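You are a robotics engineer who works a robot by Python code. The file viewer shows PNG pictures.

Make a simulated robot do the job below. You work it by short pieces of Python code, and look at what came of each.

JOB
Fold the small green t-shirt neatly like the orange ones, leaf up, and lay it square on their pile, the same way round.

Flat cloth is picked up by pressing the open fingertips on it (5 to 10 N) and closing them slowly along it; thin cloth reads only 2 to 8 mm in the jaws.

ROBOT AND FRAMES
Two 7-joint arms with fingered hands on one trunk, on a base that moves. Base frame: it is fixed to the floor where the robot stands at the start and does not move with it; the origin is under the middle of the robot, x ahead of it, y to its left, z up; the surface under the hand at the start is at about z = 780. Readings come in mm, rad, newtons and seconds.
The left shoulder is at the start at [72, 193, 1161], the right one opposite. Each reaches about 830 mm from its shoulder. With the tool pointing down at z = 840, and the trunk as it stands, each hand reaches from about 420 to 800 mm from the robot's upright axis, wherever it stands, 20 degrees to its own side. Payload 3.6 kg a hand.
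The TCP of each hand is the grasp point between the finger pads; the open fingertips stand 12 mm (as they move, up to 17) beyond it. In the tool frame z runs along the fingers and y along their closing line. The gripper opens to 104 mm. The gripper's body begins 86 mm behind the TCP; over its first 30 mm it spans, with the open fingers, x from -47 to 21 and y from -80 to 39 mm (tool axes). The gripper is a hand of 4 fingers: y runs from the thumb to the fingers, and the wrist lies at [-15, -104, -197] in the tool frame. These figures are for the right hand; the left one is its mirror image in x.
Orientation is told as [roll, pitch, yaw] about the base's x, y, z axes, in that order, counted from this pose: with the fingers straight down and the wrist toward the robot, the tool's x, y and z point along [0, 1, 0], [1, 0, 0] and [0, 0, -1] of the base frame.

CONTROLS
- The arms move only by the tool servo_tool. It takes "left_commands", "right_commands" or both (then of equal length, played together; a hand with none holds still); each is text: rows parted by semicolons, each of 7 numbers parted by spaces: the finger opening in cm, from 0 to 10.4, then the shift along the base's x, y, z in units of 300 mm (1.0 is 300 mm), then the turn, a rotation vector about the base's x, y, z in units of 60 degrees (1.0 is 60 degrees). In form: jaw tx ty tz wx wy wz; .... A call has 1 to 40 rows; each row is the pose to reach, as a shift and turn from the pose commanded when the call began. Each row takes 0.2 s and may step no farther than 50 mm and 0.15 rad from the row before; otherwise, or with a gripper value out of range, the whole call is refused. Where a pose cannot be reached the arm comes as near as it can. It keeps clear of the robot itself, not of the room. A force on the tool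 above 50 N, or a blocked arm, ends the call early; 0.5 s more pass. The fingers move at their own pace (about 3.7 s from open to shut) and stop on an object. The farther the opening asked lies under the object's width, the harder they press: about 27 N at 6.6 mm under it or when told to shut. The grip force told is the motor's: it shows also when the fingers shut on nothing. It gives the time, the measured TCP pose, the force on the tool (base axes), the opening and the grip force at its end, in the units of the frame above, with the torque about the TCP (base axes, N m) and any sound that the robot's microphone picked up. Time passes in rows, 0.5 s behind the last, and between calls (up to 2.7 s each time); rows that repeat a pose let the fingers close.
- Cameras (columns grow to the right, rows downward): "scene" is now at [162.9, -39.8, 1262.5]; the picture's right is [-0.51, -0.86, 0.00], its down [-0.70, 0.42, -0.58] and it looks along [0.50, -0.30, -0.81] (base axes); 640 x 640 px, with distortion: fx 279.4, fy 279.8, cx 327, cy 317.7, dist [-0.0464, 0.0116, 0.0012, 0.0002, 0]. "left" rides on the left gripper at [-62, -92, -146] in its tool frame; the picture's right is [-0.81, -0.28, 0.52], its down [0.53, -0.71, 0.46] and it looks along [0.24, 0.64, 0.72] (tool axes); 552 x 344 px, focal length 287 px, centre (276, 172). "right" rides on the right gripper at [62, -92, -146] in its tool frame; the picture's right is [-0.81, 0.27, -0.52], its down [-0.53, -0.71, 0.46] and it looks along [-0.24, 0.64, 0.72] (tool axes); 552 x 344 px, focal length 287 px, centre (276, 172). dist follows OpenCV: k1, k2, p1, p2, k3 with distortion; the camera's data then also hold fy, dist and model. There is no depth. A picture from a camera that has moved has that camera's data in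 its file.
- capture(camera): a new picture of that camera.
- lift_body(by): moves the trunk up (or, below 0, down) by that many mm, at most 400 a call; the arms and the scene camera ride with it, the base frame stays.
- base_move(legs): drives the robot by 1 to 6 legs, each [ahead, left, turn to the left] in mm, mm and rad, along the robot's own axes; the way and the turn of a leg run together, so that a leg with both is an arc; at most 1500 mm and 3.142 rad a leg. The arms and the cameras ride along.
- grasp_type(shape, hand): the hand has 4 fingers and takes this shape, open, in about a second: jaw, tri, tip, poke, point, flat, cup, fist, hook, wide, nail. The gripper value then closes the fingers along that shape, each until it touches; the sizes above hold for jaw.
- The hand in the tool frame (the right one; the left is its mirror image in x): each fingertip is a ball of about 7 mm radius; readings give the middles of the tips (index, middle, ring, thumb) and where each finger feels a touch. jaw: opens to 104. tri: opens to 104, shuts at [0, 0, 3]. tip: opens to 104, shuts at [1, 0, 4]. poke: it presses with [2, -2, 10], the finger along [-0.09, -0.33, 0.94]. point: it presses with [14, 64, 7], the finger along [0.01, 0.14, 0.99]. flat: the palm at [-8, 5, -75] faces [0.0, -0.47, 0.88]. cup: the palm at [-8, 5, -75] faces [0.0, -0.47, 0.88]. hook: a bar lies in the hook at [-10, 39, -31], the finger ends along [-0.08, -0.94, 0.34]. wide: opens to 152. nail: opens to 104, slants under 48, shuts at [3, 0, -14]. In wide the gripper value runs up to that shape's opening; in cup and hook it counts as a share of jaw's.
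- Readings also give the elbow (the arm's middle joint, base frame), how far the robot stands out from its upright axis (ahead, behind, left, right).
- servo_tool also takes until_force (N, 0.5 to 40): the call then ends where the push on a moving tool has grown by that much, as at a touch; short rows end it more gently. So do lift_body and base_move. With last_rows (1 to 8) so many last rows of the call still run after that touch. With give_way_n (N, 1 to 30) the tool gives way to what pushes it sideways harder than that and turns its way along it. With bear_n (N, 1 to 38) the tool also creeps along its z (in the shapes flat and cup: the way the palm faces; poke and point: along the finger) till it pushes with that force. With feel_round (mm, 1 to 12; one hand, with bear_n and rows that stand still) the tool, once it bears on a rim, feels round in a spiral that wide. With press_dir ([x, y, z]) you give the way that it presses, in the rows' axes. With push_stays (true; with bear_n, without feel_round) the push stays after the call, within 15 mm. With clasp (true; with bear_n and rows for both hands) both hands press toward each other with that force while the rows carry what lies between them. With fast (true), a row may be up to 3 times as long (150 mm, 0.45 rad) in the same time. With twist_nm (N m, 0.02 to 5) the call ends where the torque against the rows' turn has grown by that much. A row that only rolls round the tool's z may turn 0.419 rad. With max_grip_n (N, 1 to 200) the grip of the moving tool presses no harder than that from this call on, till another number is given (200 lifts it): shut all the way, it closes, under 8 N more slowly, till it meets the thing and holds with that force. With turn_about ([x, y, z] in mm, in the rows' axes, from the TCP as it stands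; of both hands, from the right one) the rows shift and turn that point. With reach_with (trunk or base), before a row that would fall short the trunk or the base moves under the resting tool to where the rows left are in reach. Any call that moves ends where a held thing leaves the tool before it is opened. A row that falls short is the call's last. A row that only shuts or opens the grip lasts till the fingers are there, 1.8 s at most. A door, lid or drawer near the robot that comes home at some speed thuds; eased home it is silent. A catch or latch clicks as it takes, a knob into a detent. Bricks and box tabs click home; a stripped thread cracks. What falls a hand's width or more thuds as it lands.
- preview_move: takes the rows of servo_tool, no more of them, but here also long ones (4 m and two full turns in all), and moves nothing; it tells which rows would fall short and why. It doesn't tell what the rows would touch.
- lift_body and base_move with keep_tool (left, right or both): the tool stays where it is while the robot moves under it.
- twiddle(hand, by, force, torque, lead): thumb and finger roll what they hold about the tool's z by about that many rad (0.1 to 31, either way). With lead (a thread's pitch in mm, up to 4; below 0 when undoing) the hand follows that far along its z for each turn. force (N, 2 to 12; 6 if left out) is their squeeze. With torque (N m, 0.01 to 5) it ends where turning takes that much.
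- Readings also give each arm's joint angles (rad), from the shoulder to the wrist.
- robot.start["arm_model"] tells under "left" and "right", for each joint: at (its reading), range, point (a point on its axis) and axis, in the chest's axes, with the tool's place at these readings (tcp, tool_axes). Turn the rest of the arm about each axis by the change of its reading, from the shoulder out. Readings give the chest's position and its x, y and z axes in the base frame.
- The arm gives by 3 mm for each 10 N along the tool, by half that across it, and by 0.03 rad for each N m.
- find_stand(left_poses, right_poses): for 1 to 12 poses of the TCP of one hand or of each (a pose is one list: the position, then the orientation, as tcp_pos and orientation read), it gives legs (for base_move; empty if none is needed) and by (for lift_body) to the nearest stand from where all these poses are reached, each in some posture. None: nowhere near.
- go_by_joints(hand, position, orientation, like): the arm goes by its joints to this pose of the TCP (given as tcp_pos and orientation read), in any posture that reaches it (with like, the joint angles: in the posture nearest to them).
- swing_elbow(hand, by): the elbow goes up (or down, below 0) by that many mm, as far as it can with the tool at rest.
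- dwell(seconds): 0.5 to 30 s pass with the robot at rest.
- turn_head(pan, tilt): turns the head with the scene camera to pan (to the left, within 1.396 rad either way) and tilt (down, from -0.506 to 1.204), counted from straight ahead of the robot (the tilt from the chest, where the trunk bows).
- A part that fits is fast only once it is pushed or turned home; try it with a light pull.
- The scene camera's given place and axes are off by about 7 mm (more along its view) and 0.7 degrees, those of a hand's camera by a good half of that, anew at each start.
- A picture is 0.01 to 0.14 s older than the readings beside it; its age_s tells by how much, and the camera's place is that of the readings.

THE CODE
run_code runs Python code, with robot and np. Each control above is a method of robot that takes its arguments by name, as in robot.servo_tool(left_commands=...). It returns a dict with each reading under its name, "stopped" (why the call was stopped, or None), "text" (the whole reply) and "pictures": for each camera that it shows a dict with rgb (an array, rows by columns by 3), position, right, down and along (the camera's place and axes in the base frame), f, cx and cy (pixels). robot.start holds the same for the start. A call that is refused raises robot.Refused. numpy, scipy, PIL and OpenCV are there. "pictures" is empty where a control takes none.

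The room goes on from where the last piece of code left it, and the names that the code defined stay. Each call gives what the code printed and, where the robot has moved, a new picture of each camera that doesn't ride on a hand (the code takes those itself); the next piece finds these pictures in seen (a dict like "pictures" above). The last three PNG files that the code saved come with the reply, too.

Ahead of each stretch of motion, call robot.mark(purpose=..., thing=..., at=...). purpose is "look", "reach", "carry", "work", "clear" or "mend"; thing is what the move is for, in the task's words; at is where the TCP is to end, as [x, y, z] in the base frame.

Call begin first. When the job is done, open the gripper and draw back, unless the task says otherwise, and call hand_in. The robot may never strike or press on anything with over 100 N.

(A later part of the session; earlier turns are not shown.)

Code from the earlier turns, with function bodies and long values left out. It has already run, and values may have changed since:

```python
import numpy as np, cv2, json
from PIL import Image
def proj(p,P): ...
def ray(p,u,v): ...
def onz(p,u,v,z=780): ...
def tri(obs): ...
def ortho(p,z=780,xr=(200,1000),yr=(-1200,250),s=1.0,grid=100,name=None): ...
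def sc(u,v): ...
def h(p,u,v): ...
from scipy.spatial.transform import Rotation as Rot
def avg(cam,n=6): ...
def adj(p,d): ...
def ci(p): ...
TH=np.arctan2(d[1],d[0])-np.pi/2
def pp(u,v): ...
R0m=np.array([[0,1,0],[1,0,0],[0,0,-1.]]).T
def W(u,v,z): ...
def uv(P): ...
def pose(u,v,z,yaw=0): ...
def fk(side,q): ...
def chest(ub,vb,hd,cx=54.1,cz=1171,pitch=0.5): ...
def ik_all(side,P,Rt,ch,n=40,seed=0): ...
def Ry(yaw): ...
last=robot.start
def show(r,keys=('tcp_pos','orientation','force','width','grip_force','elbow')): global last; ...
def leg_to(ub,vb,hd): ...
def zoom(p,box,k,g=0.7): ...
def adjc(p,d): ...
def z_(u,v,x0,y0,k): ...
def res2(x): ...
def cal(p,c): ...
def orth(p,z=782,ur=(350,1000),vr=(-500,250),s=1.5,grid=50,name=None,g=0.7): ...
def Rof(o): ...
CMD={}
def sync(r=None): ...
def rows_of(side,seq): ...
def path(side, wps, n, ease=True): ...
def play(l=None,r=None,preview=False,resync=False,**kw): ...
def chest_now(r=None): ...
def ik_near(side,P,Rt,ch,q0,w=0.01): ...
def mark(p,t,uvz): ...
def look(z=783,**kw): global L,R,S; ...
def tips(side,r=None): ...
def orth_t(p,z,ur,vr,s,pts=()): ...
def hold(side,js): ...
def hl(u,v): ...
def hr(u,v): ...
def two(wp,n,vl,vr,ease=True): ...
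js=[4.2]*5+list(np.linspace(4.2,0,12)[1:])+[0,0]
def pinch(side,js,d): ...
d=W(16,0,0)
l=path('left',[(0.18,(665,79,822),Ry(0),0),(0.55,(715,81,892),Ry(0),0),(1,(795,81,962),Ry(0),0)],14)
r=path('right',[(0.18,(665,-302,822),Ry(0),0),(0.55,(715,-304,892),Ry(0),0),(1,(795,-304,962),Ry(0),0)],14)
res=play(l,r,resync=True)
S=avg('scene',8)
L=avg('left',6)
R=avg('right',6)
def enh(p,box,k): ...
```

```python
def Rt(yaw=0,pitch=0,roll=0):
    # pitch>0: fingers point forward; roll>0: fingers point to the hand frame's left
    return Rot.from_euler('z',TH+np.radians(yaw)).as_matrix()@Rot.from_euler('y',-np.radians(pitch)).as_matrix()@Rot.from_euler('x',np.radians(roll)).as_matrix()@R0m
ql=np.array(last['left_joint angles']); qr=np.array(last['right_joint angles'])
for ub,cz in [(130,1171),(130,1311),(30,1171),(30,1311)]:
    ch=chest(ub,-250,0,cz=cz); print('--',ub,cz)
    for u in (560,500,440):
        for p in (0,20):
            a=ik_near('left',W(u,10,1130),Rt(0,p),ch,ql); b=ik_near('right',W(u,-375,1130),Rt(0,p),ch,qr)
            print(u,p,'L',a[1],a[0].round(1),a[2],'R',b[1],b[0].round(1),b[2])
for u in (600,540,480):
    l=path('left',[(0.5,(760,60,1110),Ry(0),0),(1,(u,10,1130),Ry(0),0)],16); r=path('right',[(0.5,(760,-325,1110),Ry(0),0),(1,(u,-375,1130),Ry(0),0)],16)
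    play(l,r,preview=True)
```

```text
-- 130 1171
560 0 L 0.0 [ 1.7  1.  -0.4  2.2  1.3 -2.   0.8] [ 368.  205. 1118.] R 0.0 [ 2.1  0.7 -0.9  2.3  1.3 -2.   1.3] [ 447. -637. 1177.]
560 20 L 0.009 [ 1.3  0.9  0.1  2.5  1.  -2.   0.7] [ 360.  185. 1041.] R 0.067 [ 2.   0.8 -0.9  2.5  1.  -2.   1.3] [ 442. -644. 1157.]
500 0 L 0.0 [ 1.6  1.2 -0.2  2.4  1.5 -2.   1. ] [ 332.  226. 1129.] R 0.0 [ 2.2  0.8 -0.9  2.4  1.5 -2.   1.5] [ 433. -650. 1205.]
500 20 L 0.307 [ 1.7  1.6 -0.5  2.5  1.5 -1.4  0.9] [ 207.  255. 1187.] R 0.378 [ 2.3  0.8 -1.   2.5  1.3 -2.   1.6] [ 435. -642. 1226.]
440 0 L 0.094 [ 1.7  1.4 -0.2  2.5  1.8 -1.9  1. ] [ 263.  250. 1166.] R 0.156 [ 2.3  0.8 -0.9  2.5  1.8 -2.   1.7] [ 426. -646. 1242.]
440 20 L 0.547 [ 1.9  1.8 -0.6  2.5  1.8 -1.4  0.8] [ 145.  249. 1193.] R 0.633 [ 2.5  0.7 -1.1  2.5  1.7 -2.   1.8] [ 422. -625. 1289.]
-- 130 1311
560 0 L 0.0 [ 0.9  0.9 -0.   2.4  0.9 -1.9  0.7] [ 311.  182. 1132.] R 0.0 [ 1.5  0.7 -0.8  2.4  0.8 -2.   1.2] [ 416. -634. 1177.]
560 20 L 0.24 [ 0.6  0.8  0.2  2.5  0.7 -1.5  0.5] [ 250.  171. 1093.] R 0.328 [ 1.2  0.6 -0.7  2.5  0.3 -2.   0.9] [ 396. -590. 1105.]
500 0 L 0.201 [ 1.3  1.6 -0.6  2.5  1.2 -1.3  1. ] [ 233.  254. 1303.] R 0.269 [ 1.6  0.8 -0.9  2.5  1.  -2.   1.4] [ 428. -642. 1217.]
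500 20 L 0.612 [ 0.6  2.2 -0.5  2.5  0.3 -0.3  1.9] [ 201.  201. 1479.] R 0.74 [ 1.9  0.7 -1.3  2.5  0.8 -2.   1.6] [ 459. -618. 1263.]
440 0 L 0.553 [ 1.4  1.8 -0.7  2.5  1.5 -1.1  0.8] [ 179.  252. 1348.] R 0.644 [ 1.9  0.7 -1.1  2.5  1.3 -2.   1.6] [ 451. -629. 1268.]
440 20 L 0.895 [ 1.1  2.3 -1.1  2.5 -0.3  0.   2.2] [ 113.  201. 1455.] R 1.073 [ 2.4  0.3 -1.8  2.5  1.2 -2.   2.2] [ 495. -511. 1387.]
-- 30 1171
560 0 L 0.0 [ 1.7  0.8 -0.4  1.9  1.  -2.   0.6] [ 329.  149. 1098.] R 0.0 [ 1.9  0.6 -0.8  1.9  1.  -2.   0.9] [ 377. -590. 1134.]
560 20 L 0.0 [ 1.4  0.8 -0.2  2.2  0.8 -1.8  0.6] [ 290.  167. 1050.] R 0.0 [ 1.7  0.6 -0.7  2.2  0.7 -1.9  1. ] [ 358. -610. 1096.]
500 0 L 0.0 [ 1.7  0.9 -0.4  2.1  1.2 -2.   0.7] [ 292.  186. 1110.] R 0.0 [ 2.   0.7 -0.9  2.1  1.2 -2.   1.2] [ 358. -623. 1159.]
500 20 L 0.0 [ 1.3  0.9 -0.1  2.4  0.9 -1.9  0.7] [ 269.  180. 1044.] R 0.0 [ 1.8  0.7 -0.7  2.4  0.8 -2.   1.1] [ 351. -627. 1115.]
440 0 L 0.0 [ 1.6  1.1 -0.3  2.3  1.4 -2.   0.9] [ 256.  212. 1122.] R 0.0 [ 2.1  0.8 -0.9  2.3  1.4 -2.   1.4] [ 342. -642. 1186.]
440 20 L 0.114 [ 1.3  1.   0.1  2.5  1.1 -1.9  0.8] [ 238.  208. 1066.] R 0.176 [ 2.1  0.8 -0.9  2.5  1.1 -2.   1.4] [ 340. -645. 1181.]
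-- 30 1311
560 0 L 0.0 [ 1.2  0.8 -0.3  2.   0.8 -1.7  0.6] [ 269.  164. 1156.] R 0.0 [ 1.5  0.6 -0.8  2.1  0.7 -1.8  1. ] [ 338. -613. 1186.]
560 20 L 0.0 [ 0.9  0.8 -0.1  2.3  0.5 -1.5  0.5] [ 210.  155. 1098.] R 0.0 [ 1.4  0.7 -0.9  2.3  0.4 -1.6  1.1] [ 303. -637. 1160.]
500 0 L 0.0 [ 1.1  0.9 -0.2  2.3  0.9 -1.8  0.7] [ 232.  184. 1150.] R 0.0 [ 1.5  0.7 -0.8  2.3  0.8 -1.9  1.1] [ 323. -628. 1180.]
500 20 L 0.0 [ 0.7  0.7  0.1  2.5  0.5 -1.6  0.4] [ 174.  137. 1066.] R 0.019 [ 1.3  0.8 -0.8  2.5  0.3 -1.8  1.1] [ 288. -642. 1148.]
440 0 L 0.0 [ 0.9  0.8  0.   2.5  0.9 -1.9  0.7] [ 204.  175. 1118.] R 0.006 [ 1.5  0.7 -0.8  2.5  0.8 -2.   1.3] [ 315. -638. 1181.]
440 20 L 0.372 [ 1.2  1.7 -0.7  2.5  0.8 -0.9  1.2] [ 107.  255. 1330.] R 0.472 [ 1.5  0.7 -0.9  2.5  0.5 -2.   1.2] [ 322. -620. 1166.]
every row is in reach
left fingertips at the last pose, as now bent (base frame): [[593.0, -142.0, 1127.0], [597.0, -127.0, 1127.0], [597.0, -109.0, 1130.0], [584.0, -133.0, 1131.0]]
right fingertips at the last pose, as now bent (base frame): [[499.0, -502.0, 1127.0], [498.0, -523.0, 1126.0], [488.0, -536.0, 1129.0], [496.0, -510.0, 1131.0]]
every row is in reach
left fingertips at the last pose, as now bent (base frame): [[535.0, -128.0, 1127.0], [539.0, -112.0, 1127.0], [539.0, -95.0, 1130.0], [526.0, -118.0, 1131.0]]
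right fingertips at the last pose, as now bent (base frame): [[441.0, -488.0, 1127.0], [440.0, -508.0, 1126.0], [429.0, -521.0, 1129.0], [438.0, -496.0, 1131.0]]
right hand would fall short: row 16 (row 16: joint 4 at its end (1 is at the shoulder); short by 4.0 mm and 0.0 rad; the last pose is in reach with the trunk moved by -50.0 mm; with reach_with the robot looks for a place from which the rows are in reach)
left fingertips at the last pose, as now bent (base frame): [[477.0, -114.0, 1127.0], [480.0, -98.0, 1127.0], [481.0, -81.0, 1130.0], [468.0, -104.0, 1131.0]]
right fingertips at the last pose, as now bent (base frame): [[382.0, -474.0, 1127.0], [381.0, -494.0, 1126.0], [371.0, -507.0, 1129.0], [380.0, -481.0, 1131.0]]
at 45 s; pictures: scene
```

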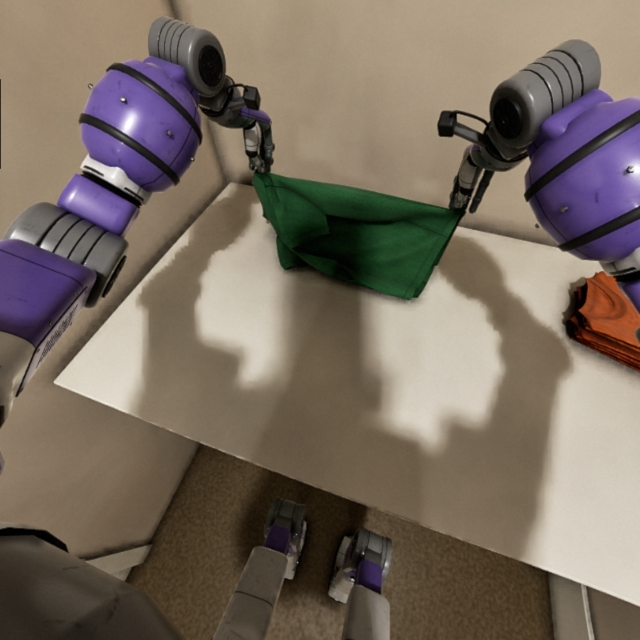

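```python
mark('mend','green t-shirt',(505,10,1140))
l=path('left',[(0.4,(760,66,1125),Ry(0),0),(0.6,(680,46,1145),Ry(0),0),(1,(505,10,1140),Ry(0),0)],20)
r=path('right',[(0.4,(760,-319,1125),Ry(0),0),(0.6,(680,-339,1145),Ry(0),0),(1,(505,-375,1140),Ry(0),0)],20)
play(l,r,preview=True)
res=play(l,r)
look()
```

```text
every row is in reach
left fingertips at the last pose, as now bent (base frame): [[501.0, -120.0, 1137.0], [505.0, -104.0, 1137.0], [505.0, -87.0, 1140.0], [492.0, -110.0, 1141.0]]
right fingertips at the last pose, as now bent (base frame): [[407.0, -480.0, 1137.0], [406.0, -500.0, 1136.0], [395.0, -513.0, 1139.0], [404.0, -487.0, 1141.0]]
t 49.4 stopped None
left uvz [ 504.9   10.4 1139.7] ori [0.003, 0.002, -0.244] F [-0.4, -0.8, -0.4] w 6.7 g 26.9 elb [ 311.  243. 1170.] q [1.936, 1.267, -0.618, 2.391, 1.571, -1.854, 1.004]
right uvz [ 505.2 -376.  1139.2] ori [-0.005, -0.002, -0.241] F [0.3, 0.7, -0.6] w 0.0 g 26.6 elb [ 404. -667. 1249.] q [2.45, 0.923, -1.175, 2.435, 1.602, -1.82, 1.491]
robot x, y, heading [73.4, -271.3, -0.226]; stands out [420.0, 260.0, 560.0, 500.0]; chest position [124.9, -282.4, 1170.7];
at 51 s; pictures: scene, h.png, s.png
```

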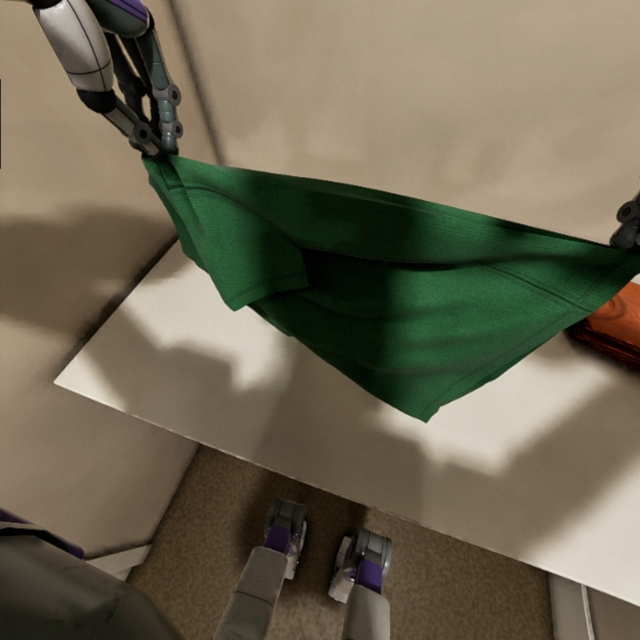

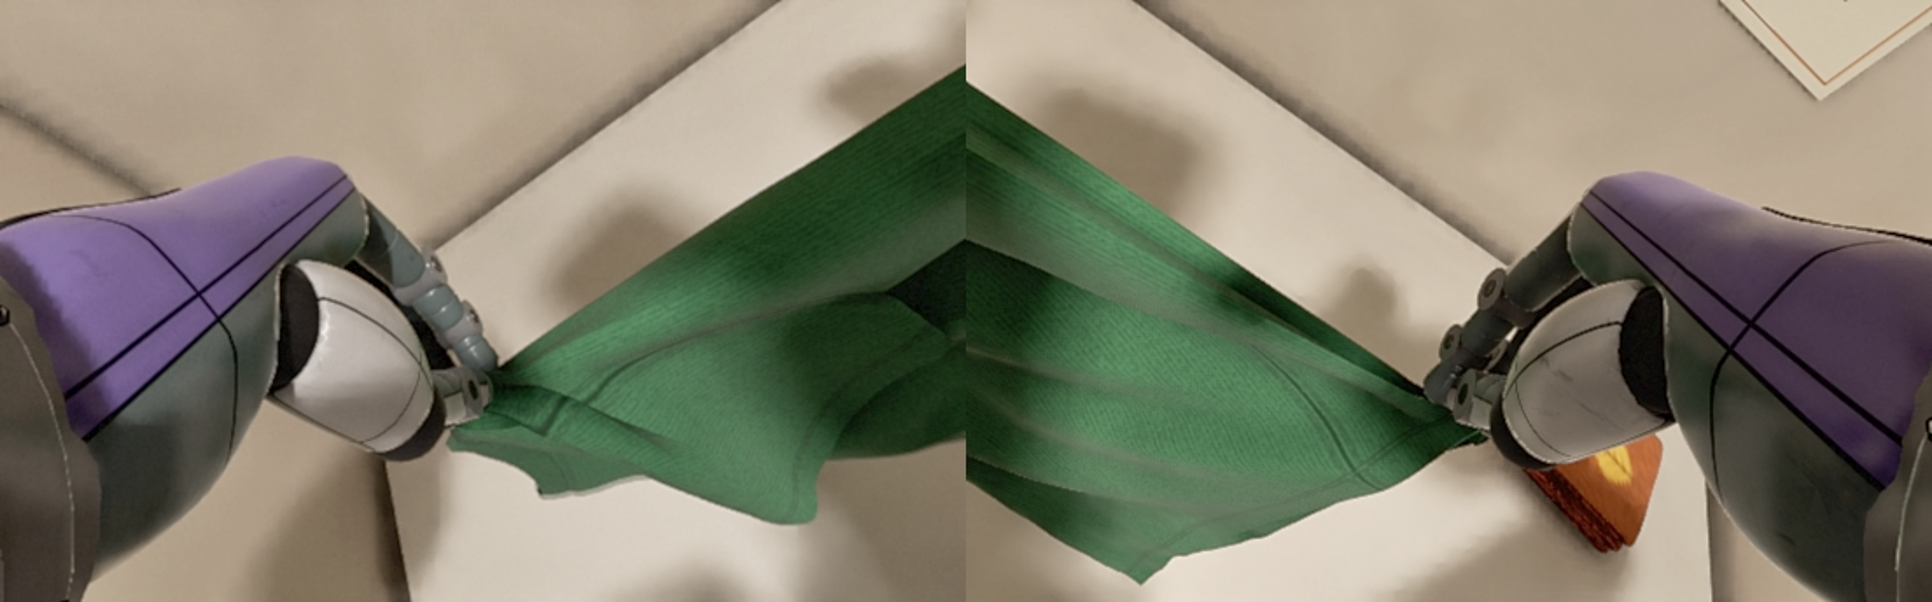

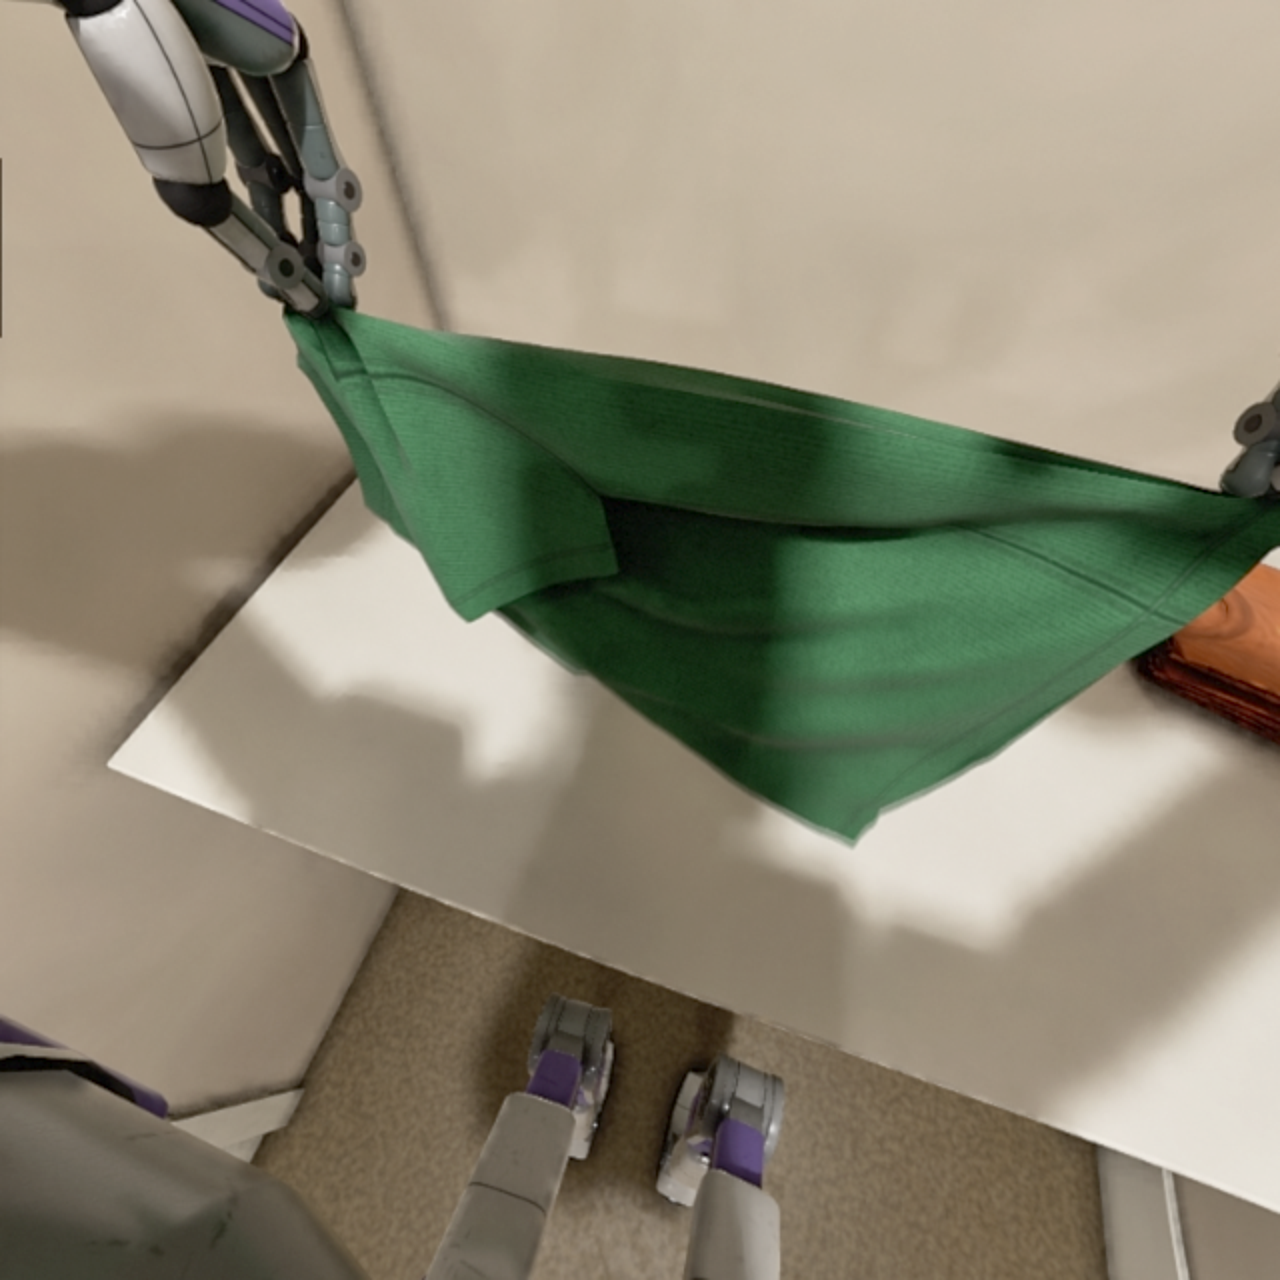

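```python
Sc,Lc,Rc_=cal(S,'scene'),cal(L,'left'),cal(R,'right')
X,e=tri([(Sc,*z_(853,846,0,0,2)),(Rc_,*hr(1141,584))]); print('hem bottom',uv(X).round(),e)
X,e=tri([(Sc,*z_(470,622,0,0,2)),(Lc,*hl(808,523))]); print('held sleeve tip',uv(X).round(),e)
for z in (790,820,850): print(z,uv(onz(Sc,*z_(580,673,0,0,2),z)).round())
print(uv(Sc['position']),uv(Lc['position']))
S=avg('scene',8)
enh(S,(150,220,470,440),5).save('b.png')
```

```text
hem bottom [ 443. -328.  839.] [0.8341300955701731, 0.8341300955699729]
held sleeve tip [ 445.  -65. 1005.] [0.7968521321920279, 0.7968521321919664]
790 [540. -67. 790.]
820 [525. -77. 820.]
850 [510. -87. 850.]
[ 308.92  -221.113 1260.802] [ 412.657  -54.907 1284.535]
at 51 s; pictures: b.png
```

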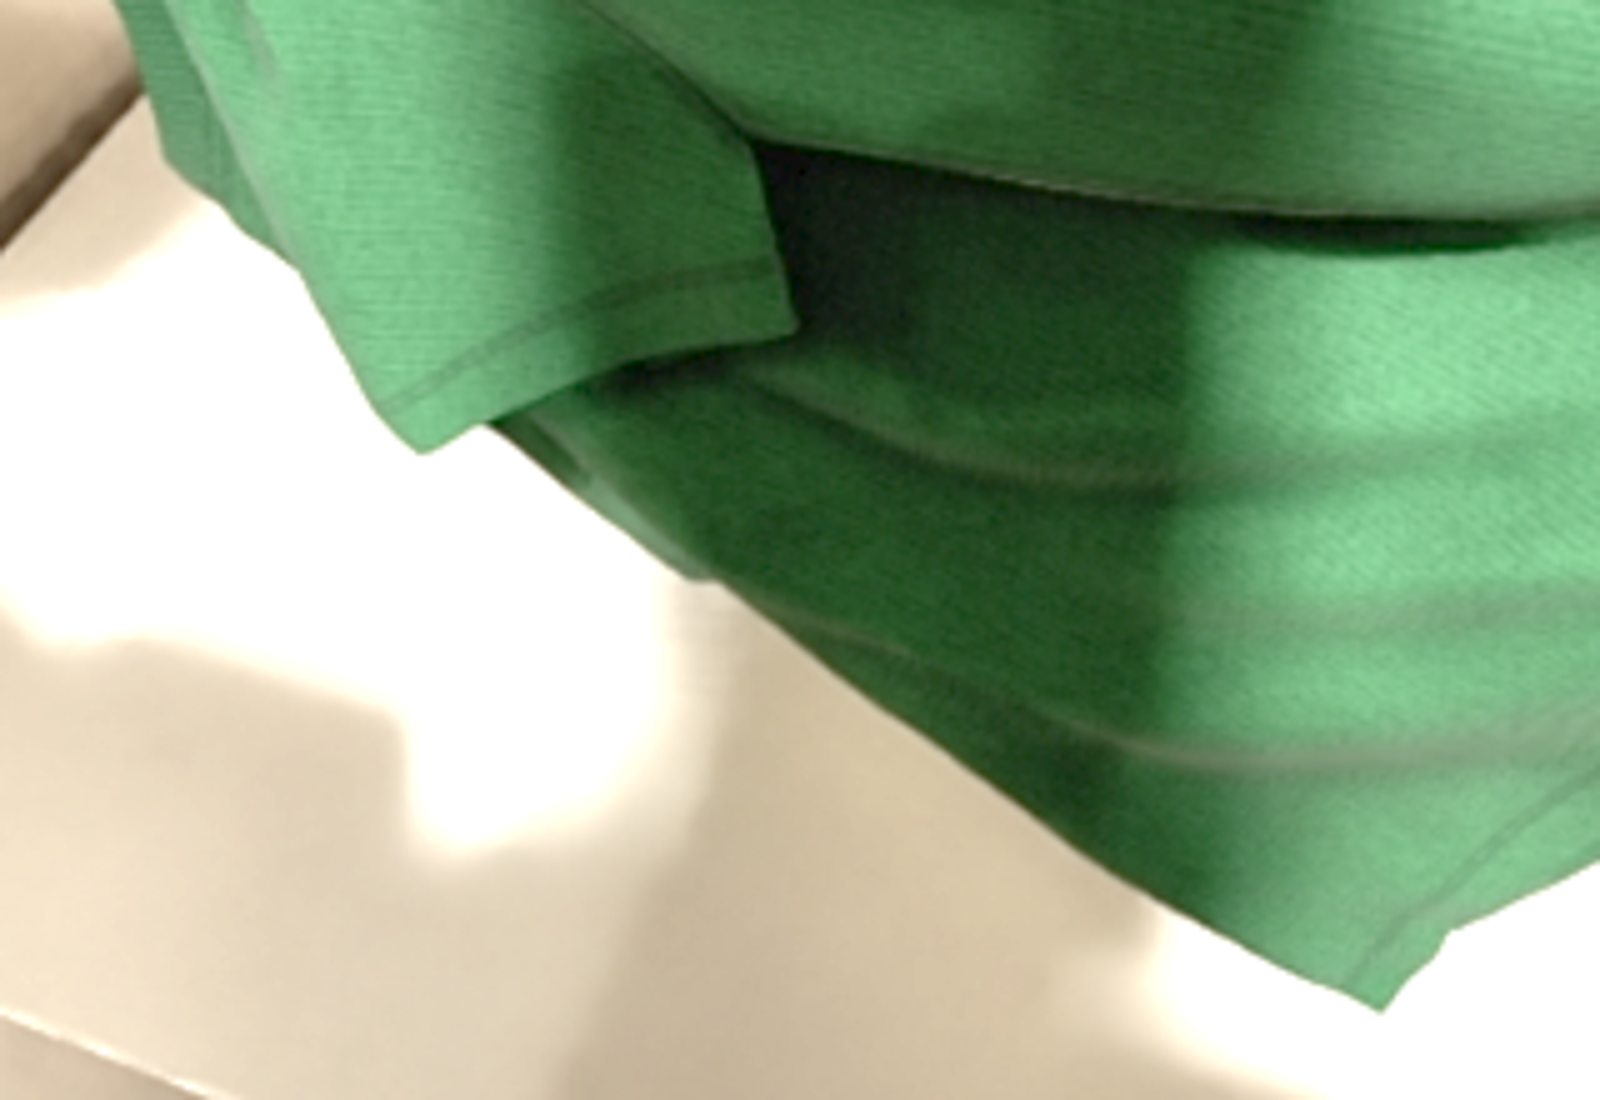

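```python
mark('mend','green t-shirt',(795,-20,805))
show(robot.base_move(legs=[leg_to(35,-280,0)])); sync()
ul,vl,_=uv(CMD['left'][0]); ur,vr,_=uv(CMD['right'][0]); vm=(vl+vr)/2; vl,vr=vm+193.5,vm-193.5
wp=[(0.08,415,1116,0),(0.26,490,1075,0),(0.52,600,985,3),(0.78,710,885,10),(1,795,806,16)]
l=path('left',[(f,(u,vl,z),Rt(0,p),0) for f,u,z,p in wp],28)
r=path('right',[(f,(u,vr,z),Rt(0,p),0) for f,u,z,p in wp],28)
play(l,r,preview=True)
```

```text
t 52.5 stopped None
left uvz [ 406.2  -31.2 1139.8] ori [0.004, 0.003, -0.262] F [-0.8, -0.8, 0.0] w 6.7 g 27.2 elb [ 217.  205. 1170.] q [1.934, 1.267, -0.618, 2.389, 1.573, -1.852, 1.002]
right uvz [ 400.  -417.5 1140. ] ori [-0.005, 0.0, -0.257] F [-0.2, 0.7, -0.4] w 0.0 g 26.7 elb [ 295. -706. 1249.] q [2.452, 0.923, -1.175, 2.433, 1.606, -1.822, 1.489]
robot x, y, heading [-33.4, -280.3, -0.244]; stands out [420.0, 260.0, 560.0, 500.0]; chest position [16.5, -292.9, 1170.8]; 
every row is in reach
left fingertips at the last pose, as now bent (base frame): [[774.0, -228.0, 806.0], [778.0, -214.0, 805.0], [777.0, -196.0, 807.0], [764.0, -220.0, 806.0]]
right fingertips at the last pose, as now bent (base frame): [[680.0, -590.0, 804.0], [679.0, -611.0, 803.0], [668.0, -623.0, 805.0], [676.0, -597.0, 808.0]]
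at 53 s; pictures: scene
```

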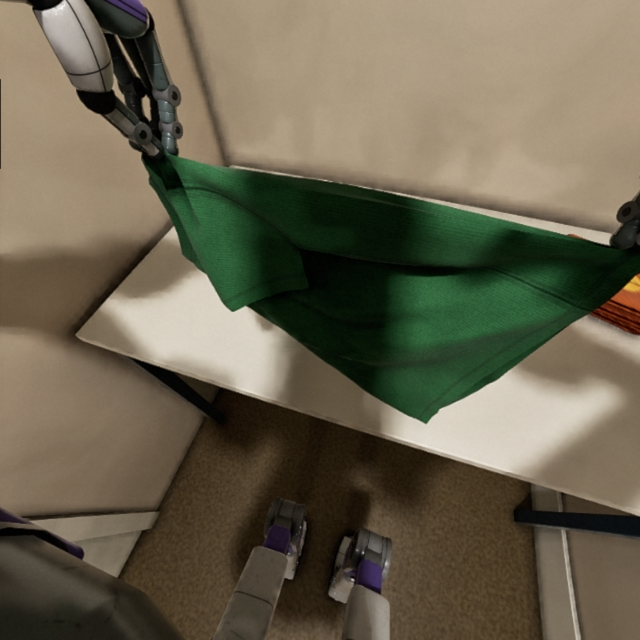

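```python
res=play(l,r)
look(); orth(cal(S,'scene'),786,ur=(320,950),vr=(-560,150),name='b.png')
```

```text
t 61.9 stopped None
left uvz [795.7 -30.4 806. ] ori [0.003, -0.281, -0.239] F [-0.7, -0.9, 0.2] w 6.7 g 27.0 elb [ 361.   28. 1022.] q [1.52, 0.461, -1.014, 0.808, 0.632, -0.553, 0.49]
right uvz [ 795.3 -417.5  805.7] ori [0.004, -0.279, -0.239] F [0.0, 0.9, -0.1] w 0.0 g 26.9 elb [ 389. -548. 1054.] q [1.709, 0.332, -1.536, 0.838, 0.559, -0.581, 1.058]
robot x, y, heading [-33.8, -280.4, -0.244]; stands out [800.0, 260.0, 380.0, 330.0]; chest position [17.0, -293.0, 1170.9];
at 62 s; pictures: scene, h.png, s.png, b.png
```

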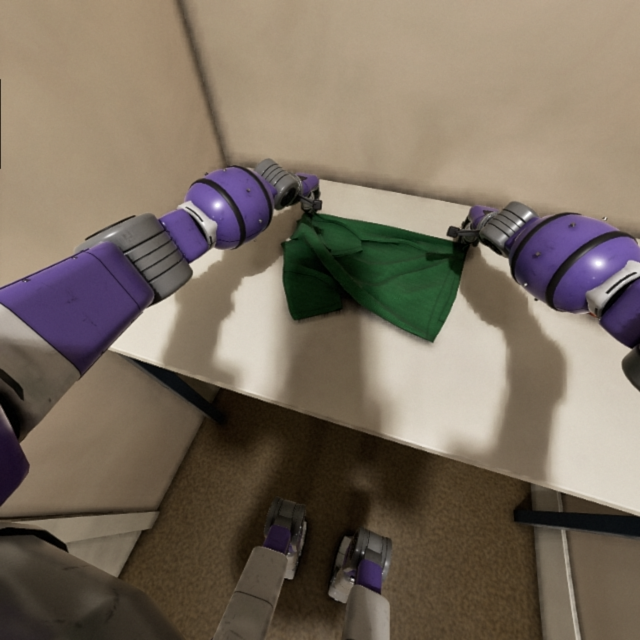

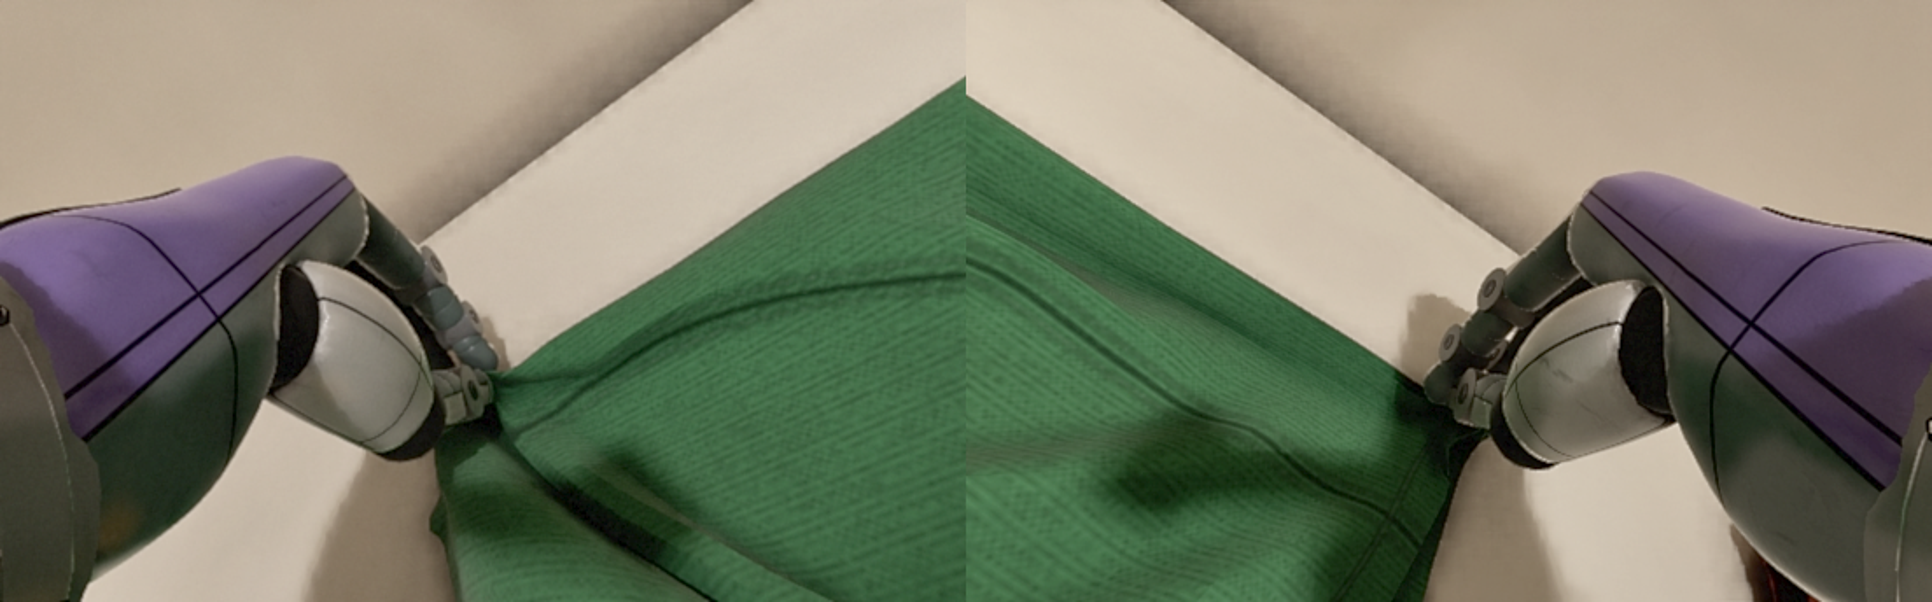

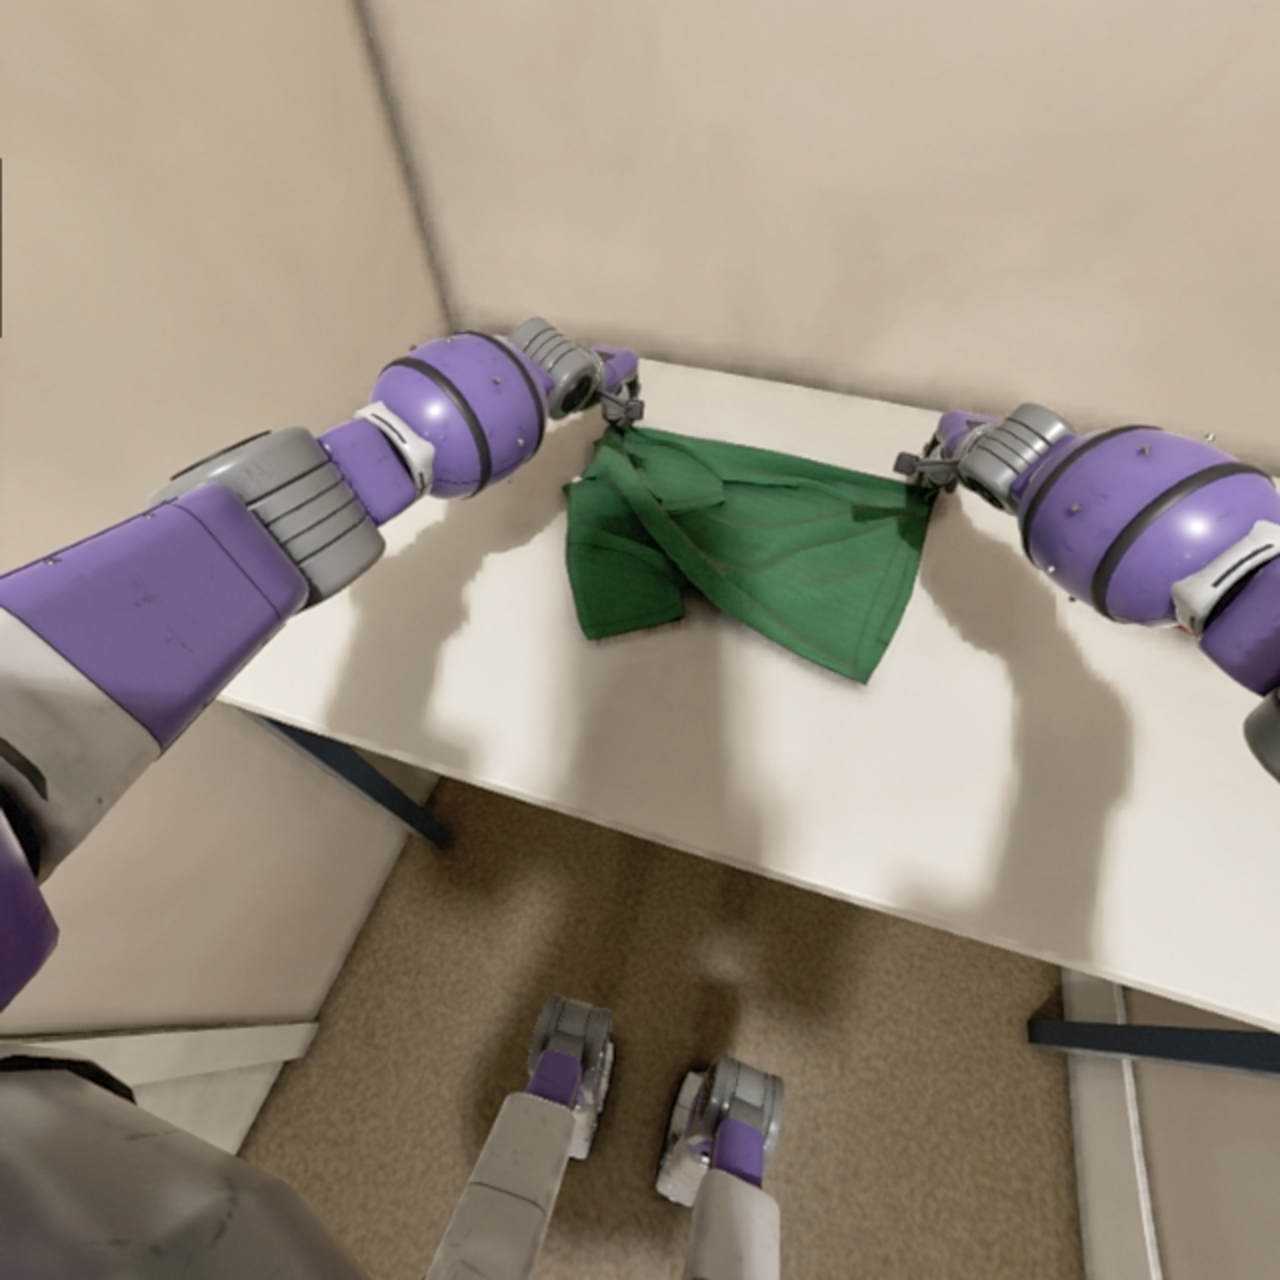

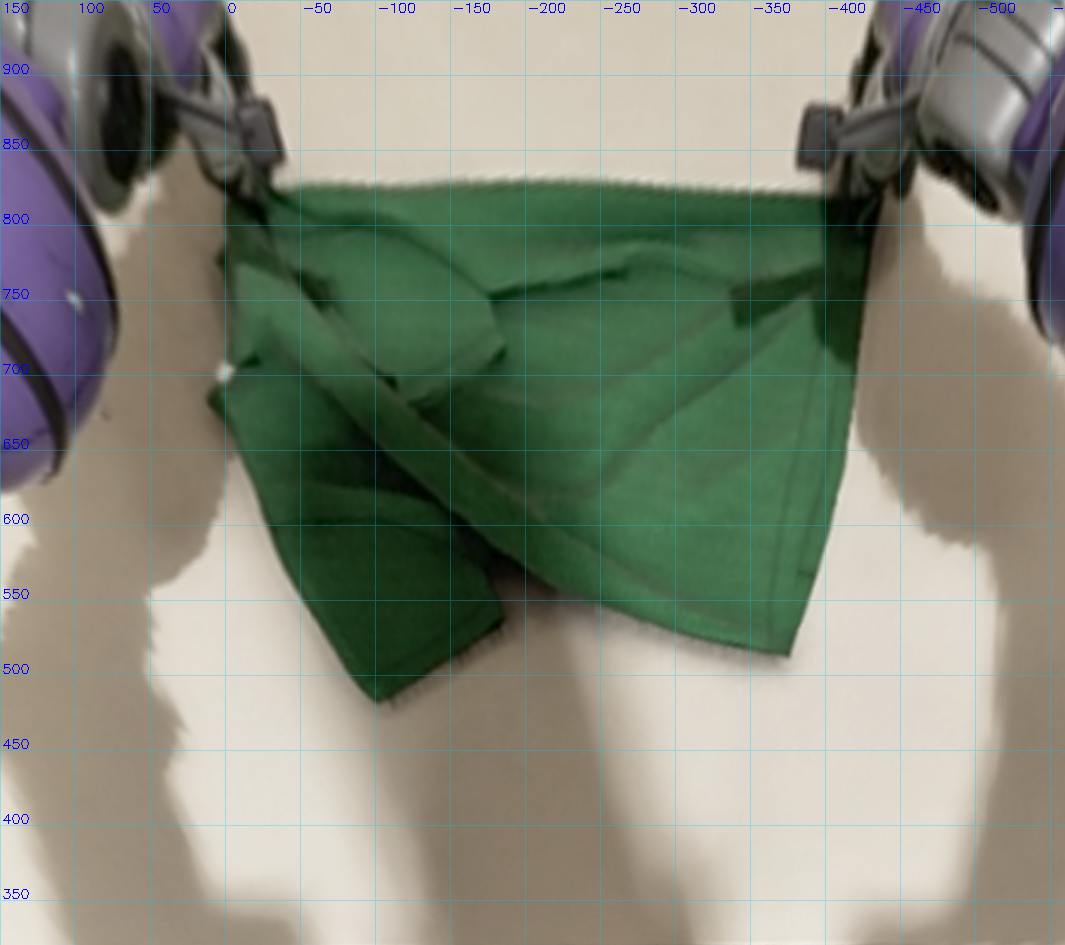

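```python
mark('mend','green t-shirt',(752,-402,835))
r=path('right',[(0.4,(806,-417,806),Rt(0,16),2.4),(0.65,(800,-414,835),Rt(0,12),3.2),(1,(752,-402,838),Rt(0,0),3.4)],12)
res=play(None,r)
look()
Sc,Lc,Rc_=cal(S,'scene'),cal(L,'left'),cal(R,'right')
Image.fromarray(np.hstack([orth_t(p,792,(640,880),(-480,-220),3.5,tips('right')) for p in (Sc,Rc_)])).save('a.png')
```

```text
t 65.1 stopped None
left uvz [795.4 -30.6 805.9] ori [0.003, -0.281, -0.239] F [-0.3, -0.7, 0.1] w 6.7 g 27.0 elb [ 360.   28. 1022.] q [1.52, 0.461, -1.014, 0.81, 0.63, -0.555, 0.492]
right uvz [ 752.6 -402.5  838. ] ori [0.002, 0.002, -0.239] F [0.1, -0.2, 0.0] w 33.6 g 0.0 elb [ 399. -553. 1090.] q [1.831, 0.353, -1.541, 0.941, 0.972, -0.89, 0.791]
robot x, y, heading [-33.8, -280.4, -0.244]; stands out [800.0, 260.0, 380.0, 340.0]; chest position [17.0, -293.0, 1170.8];
at 65 s; pictures: scene, h.png, s.png, a.png
```

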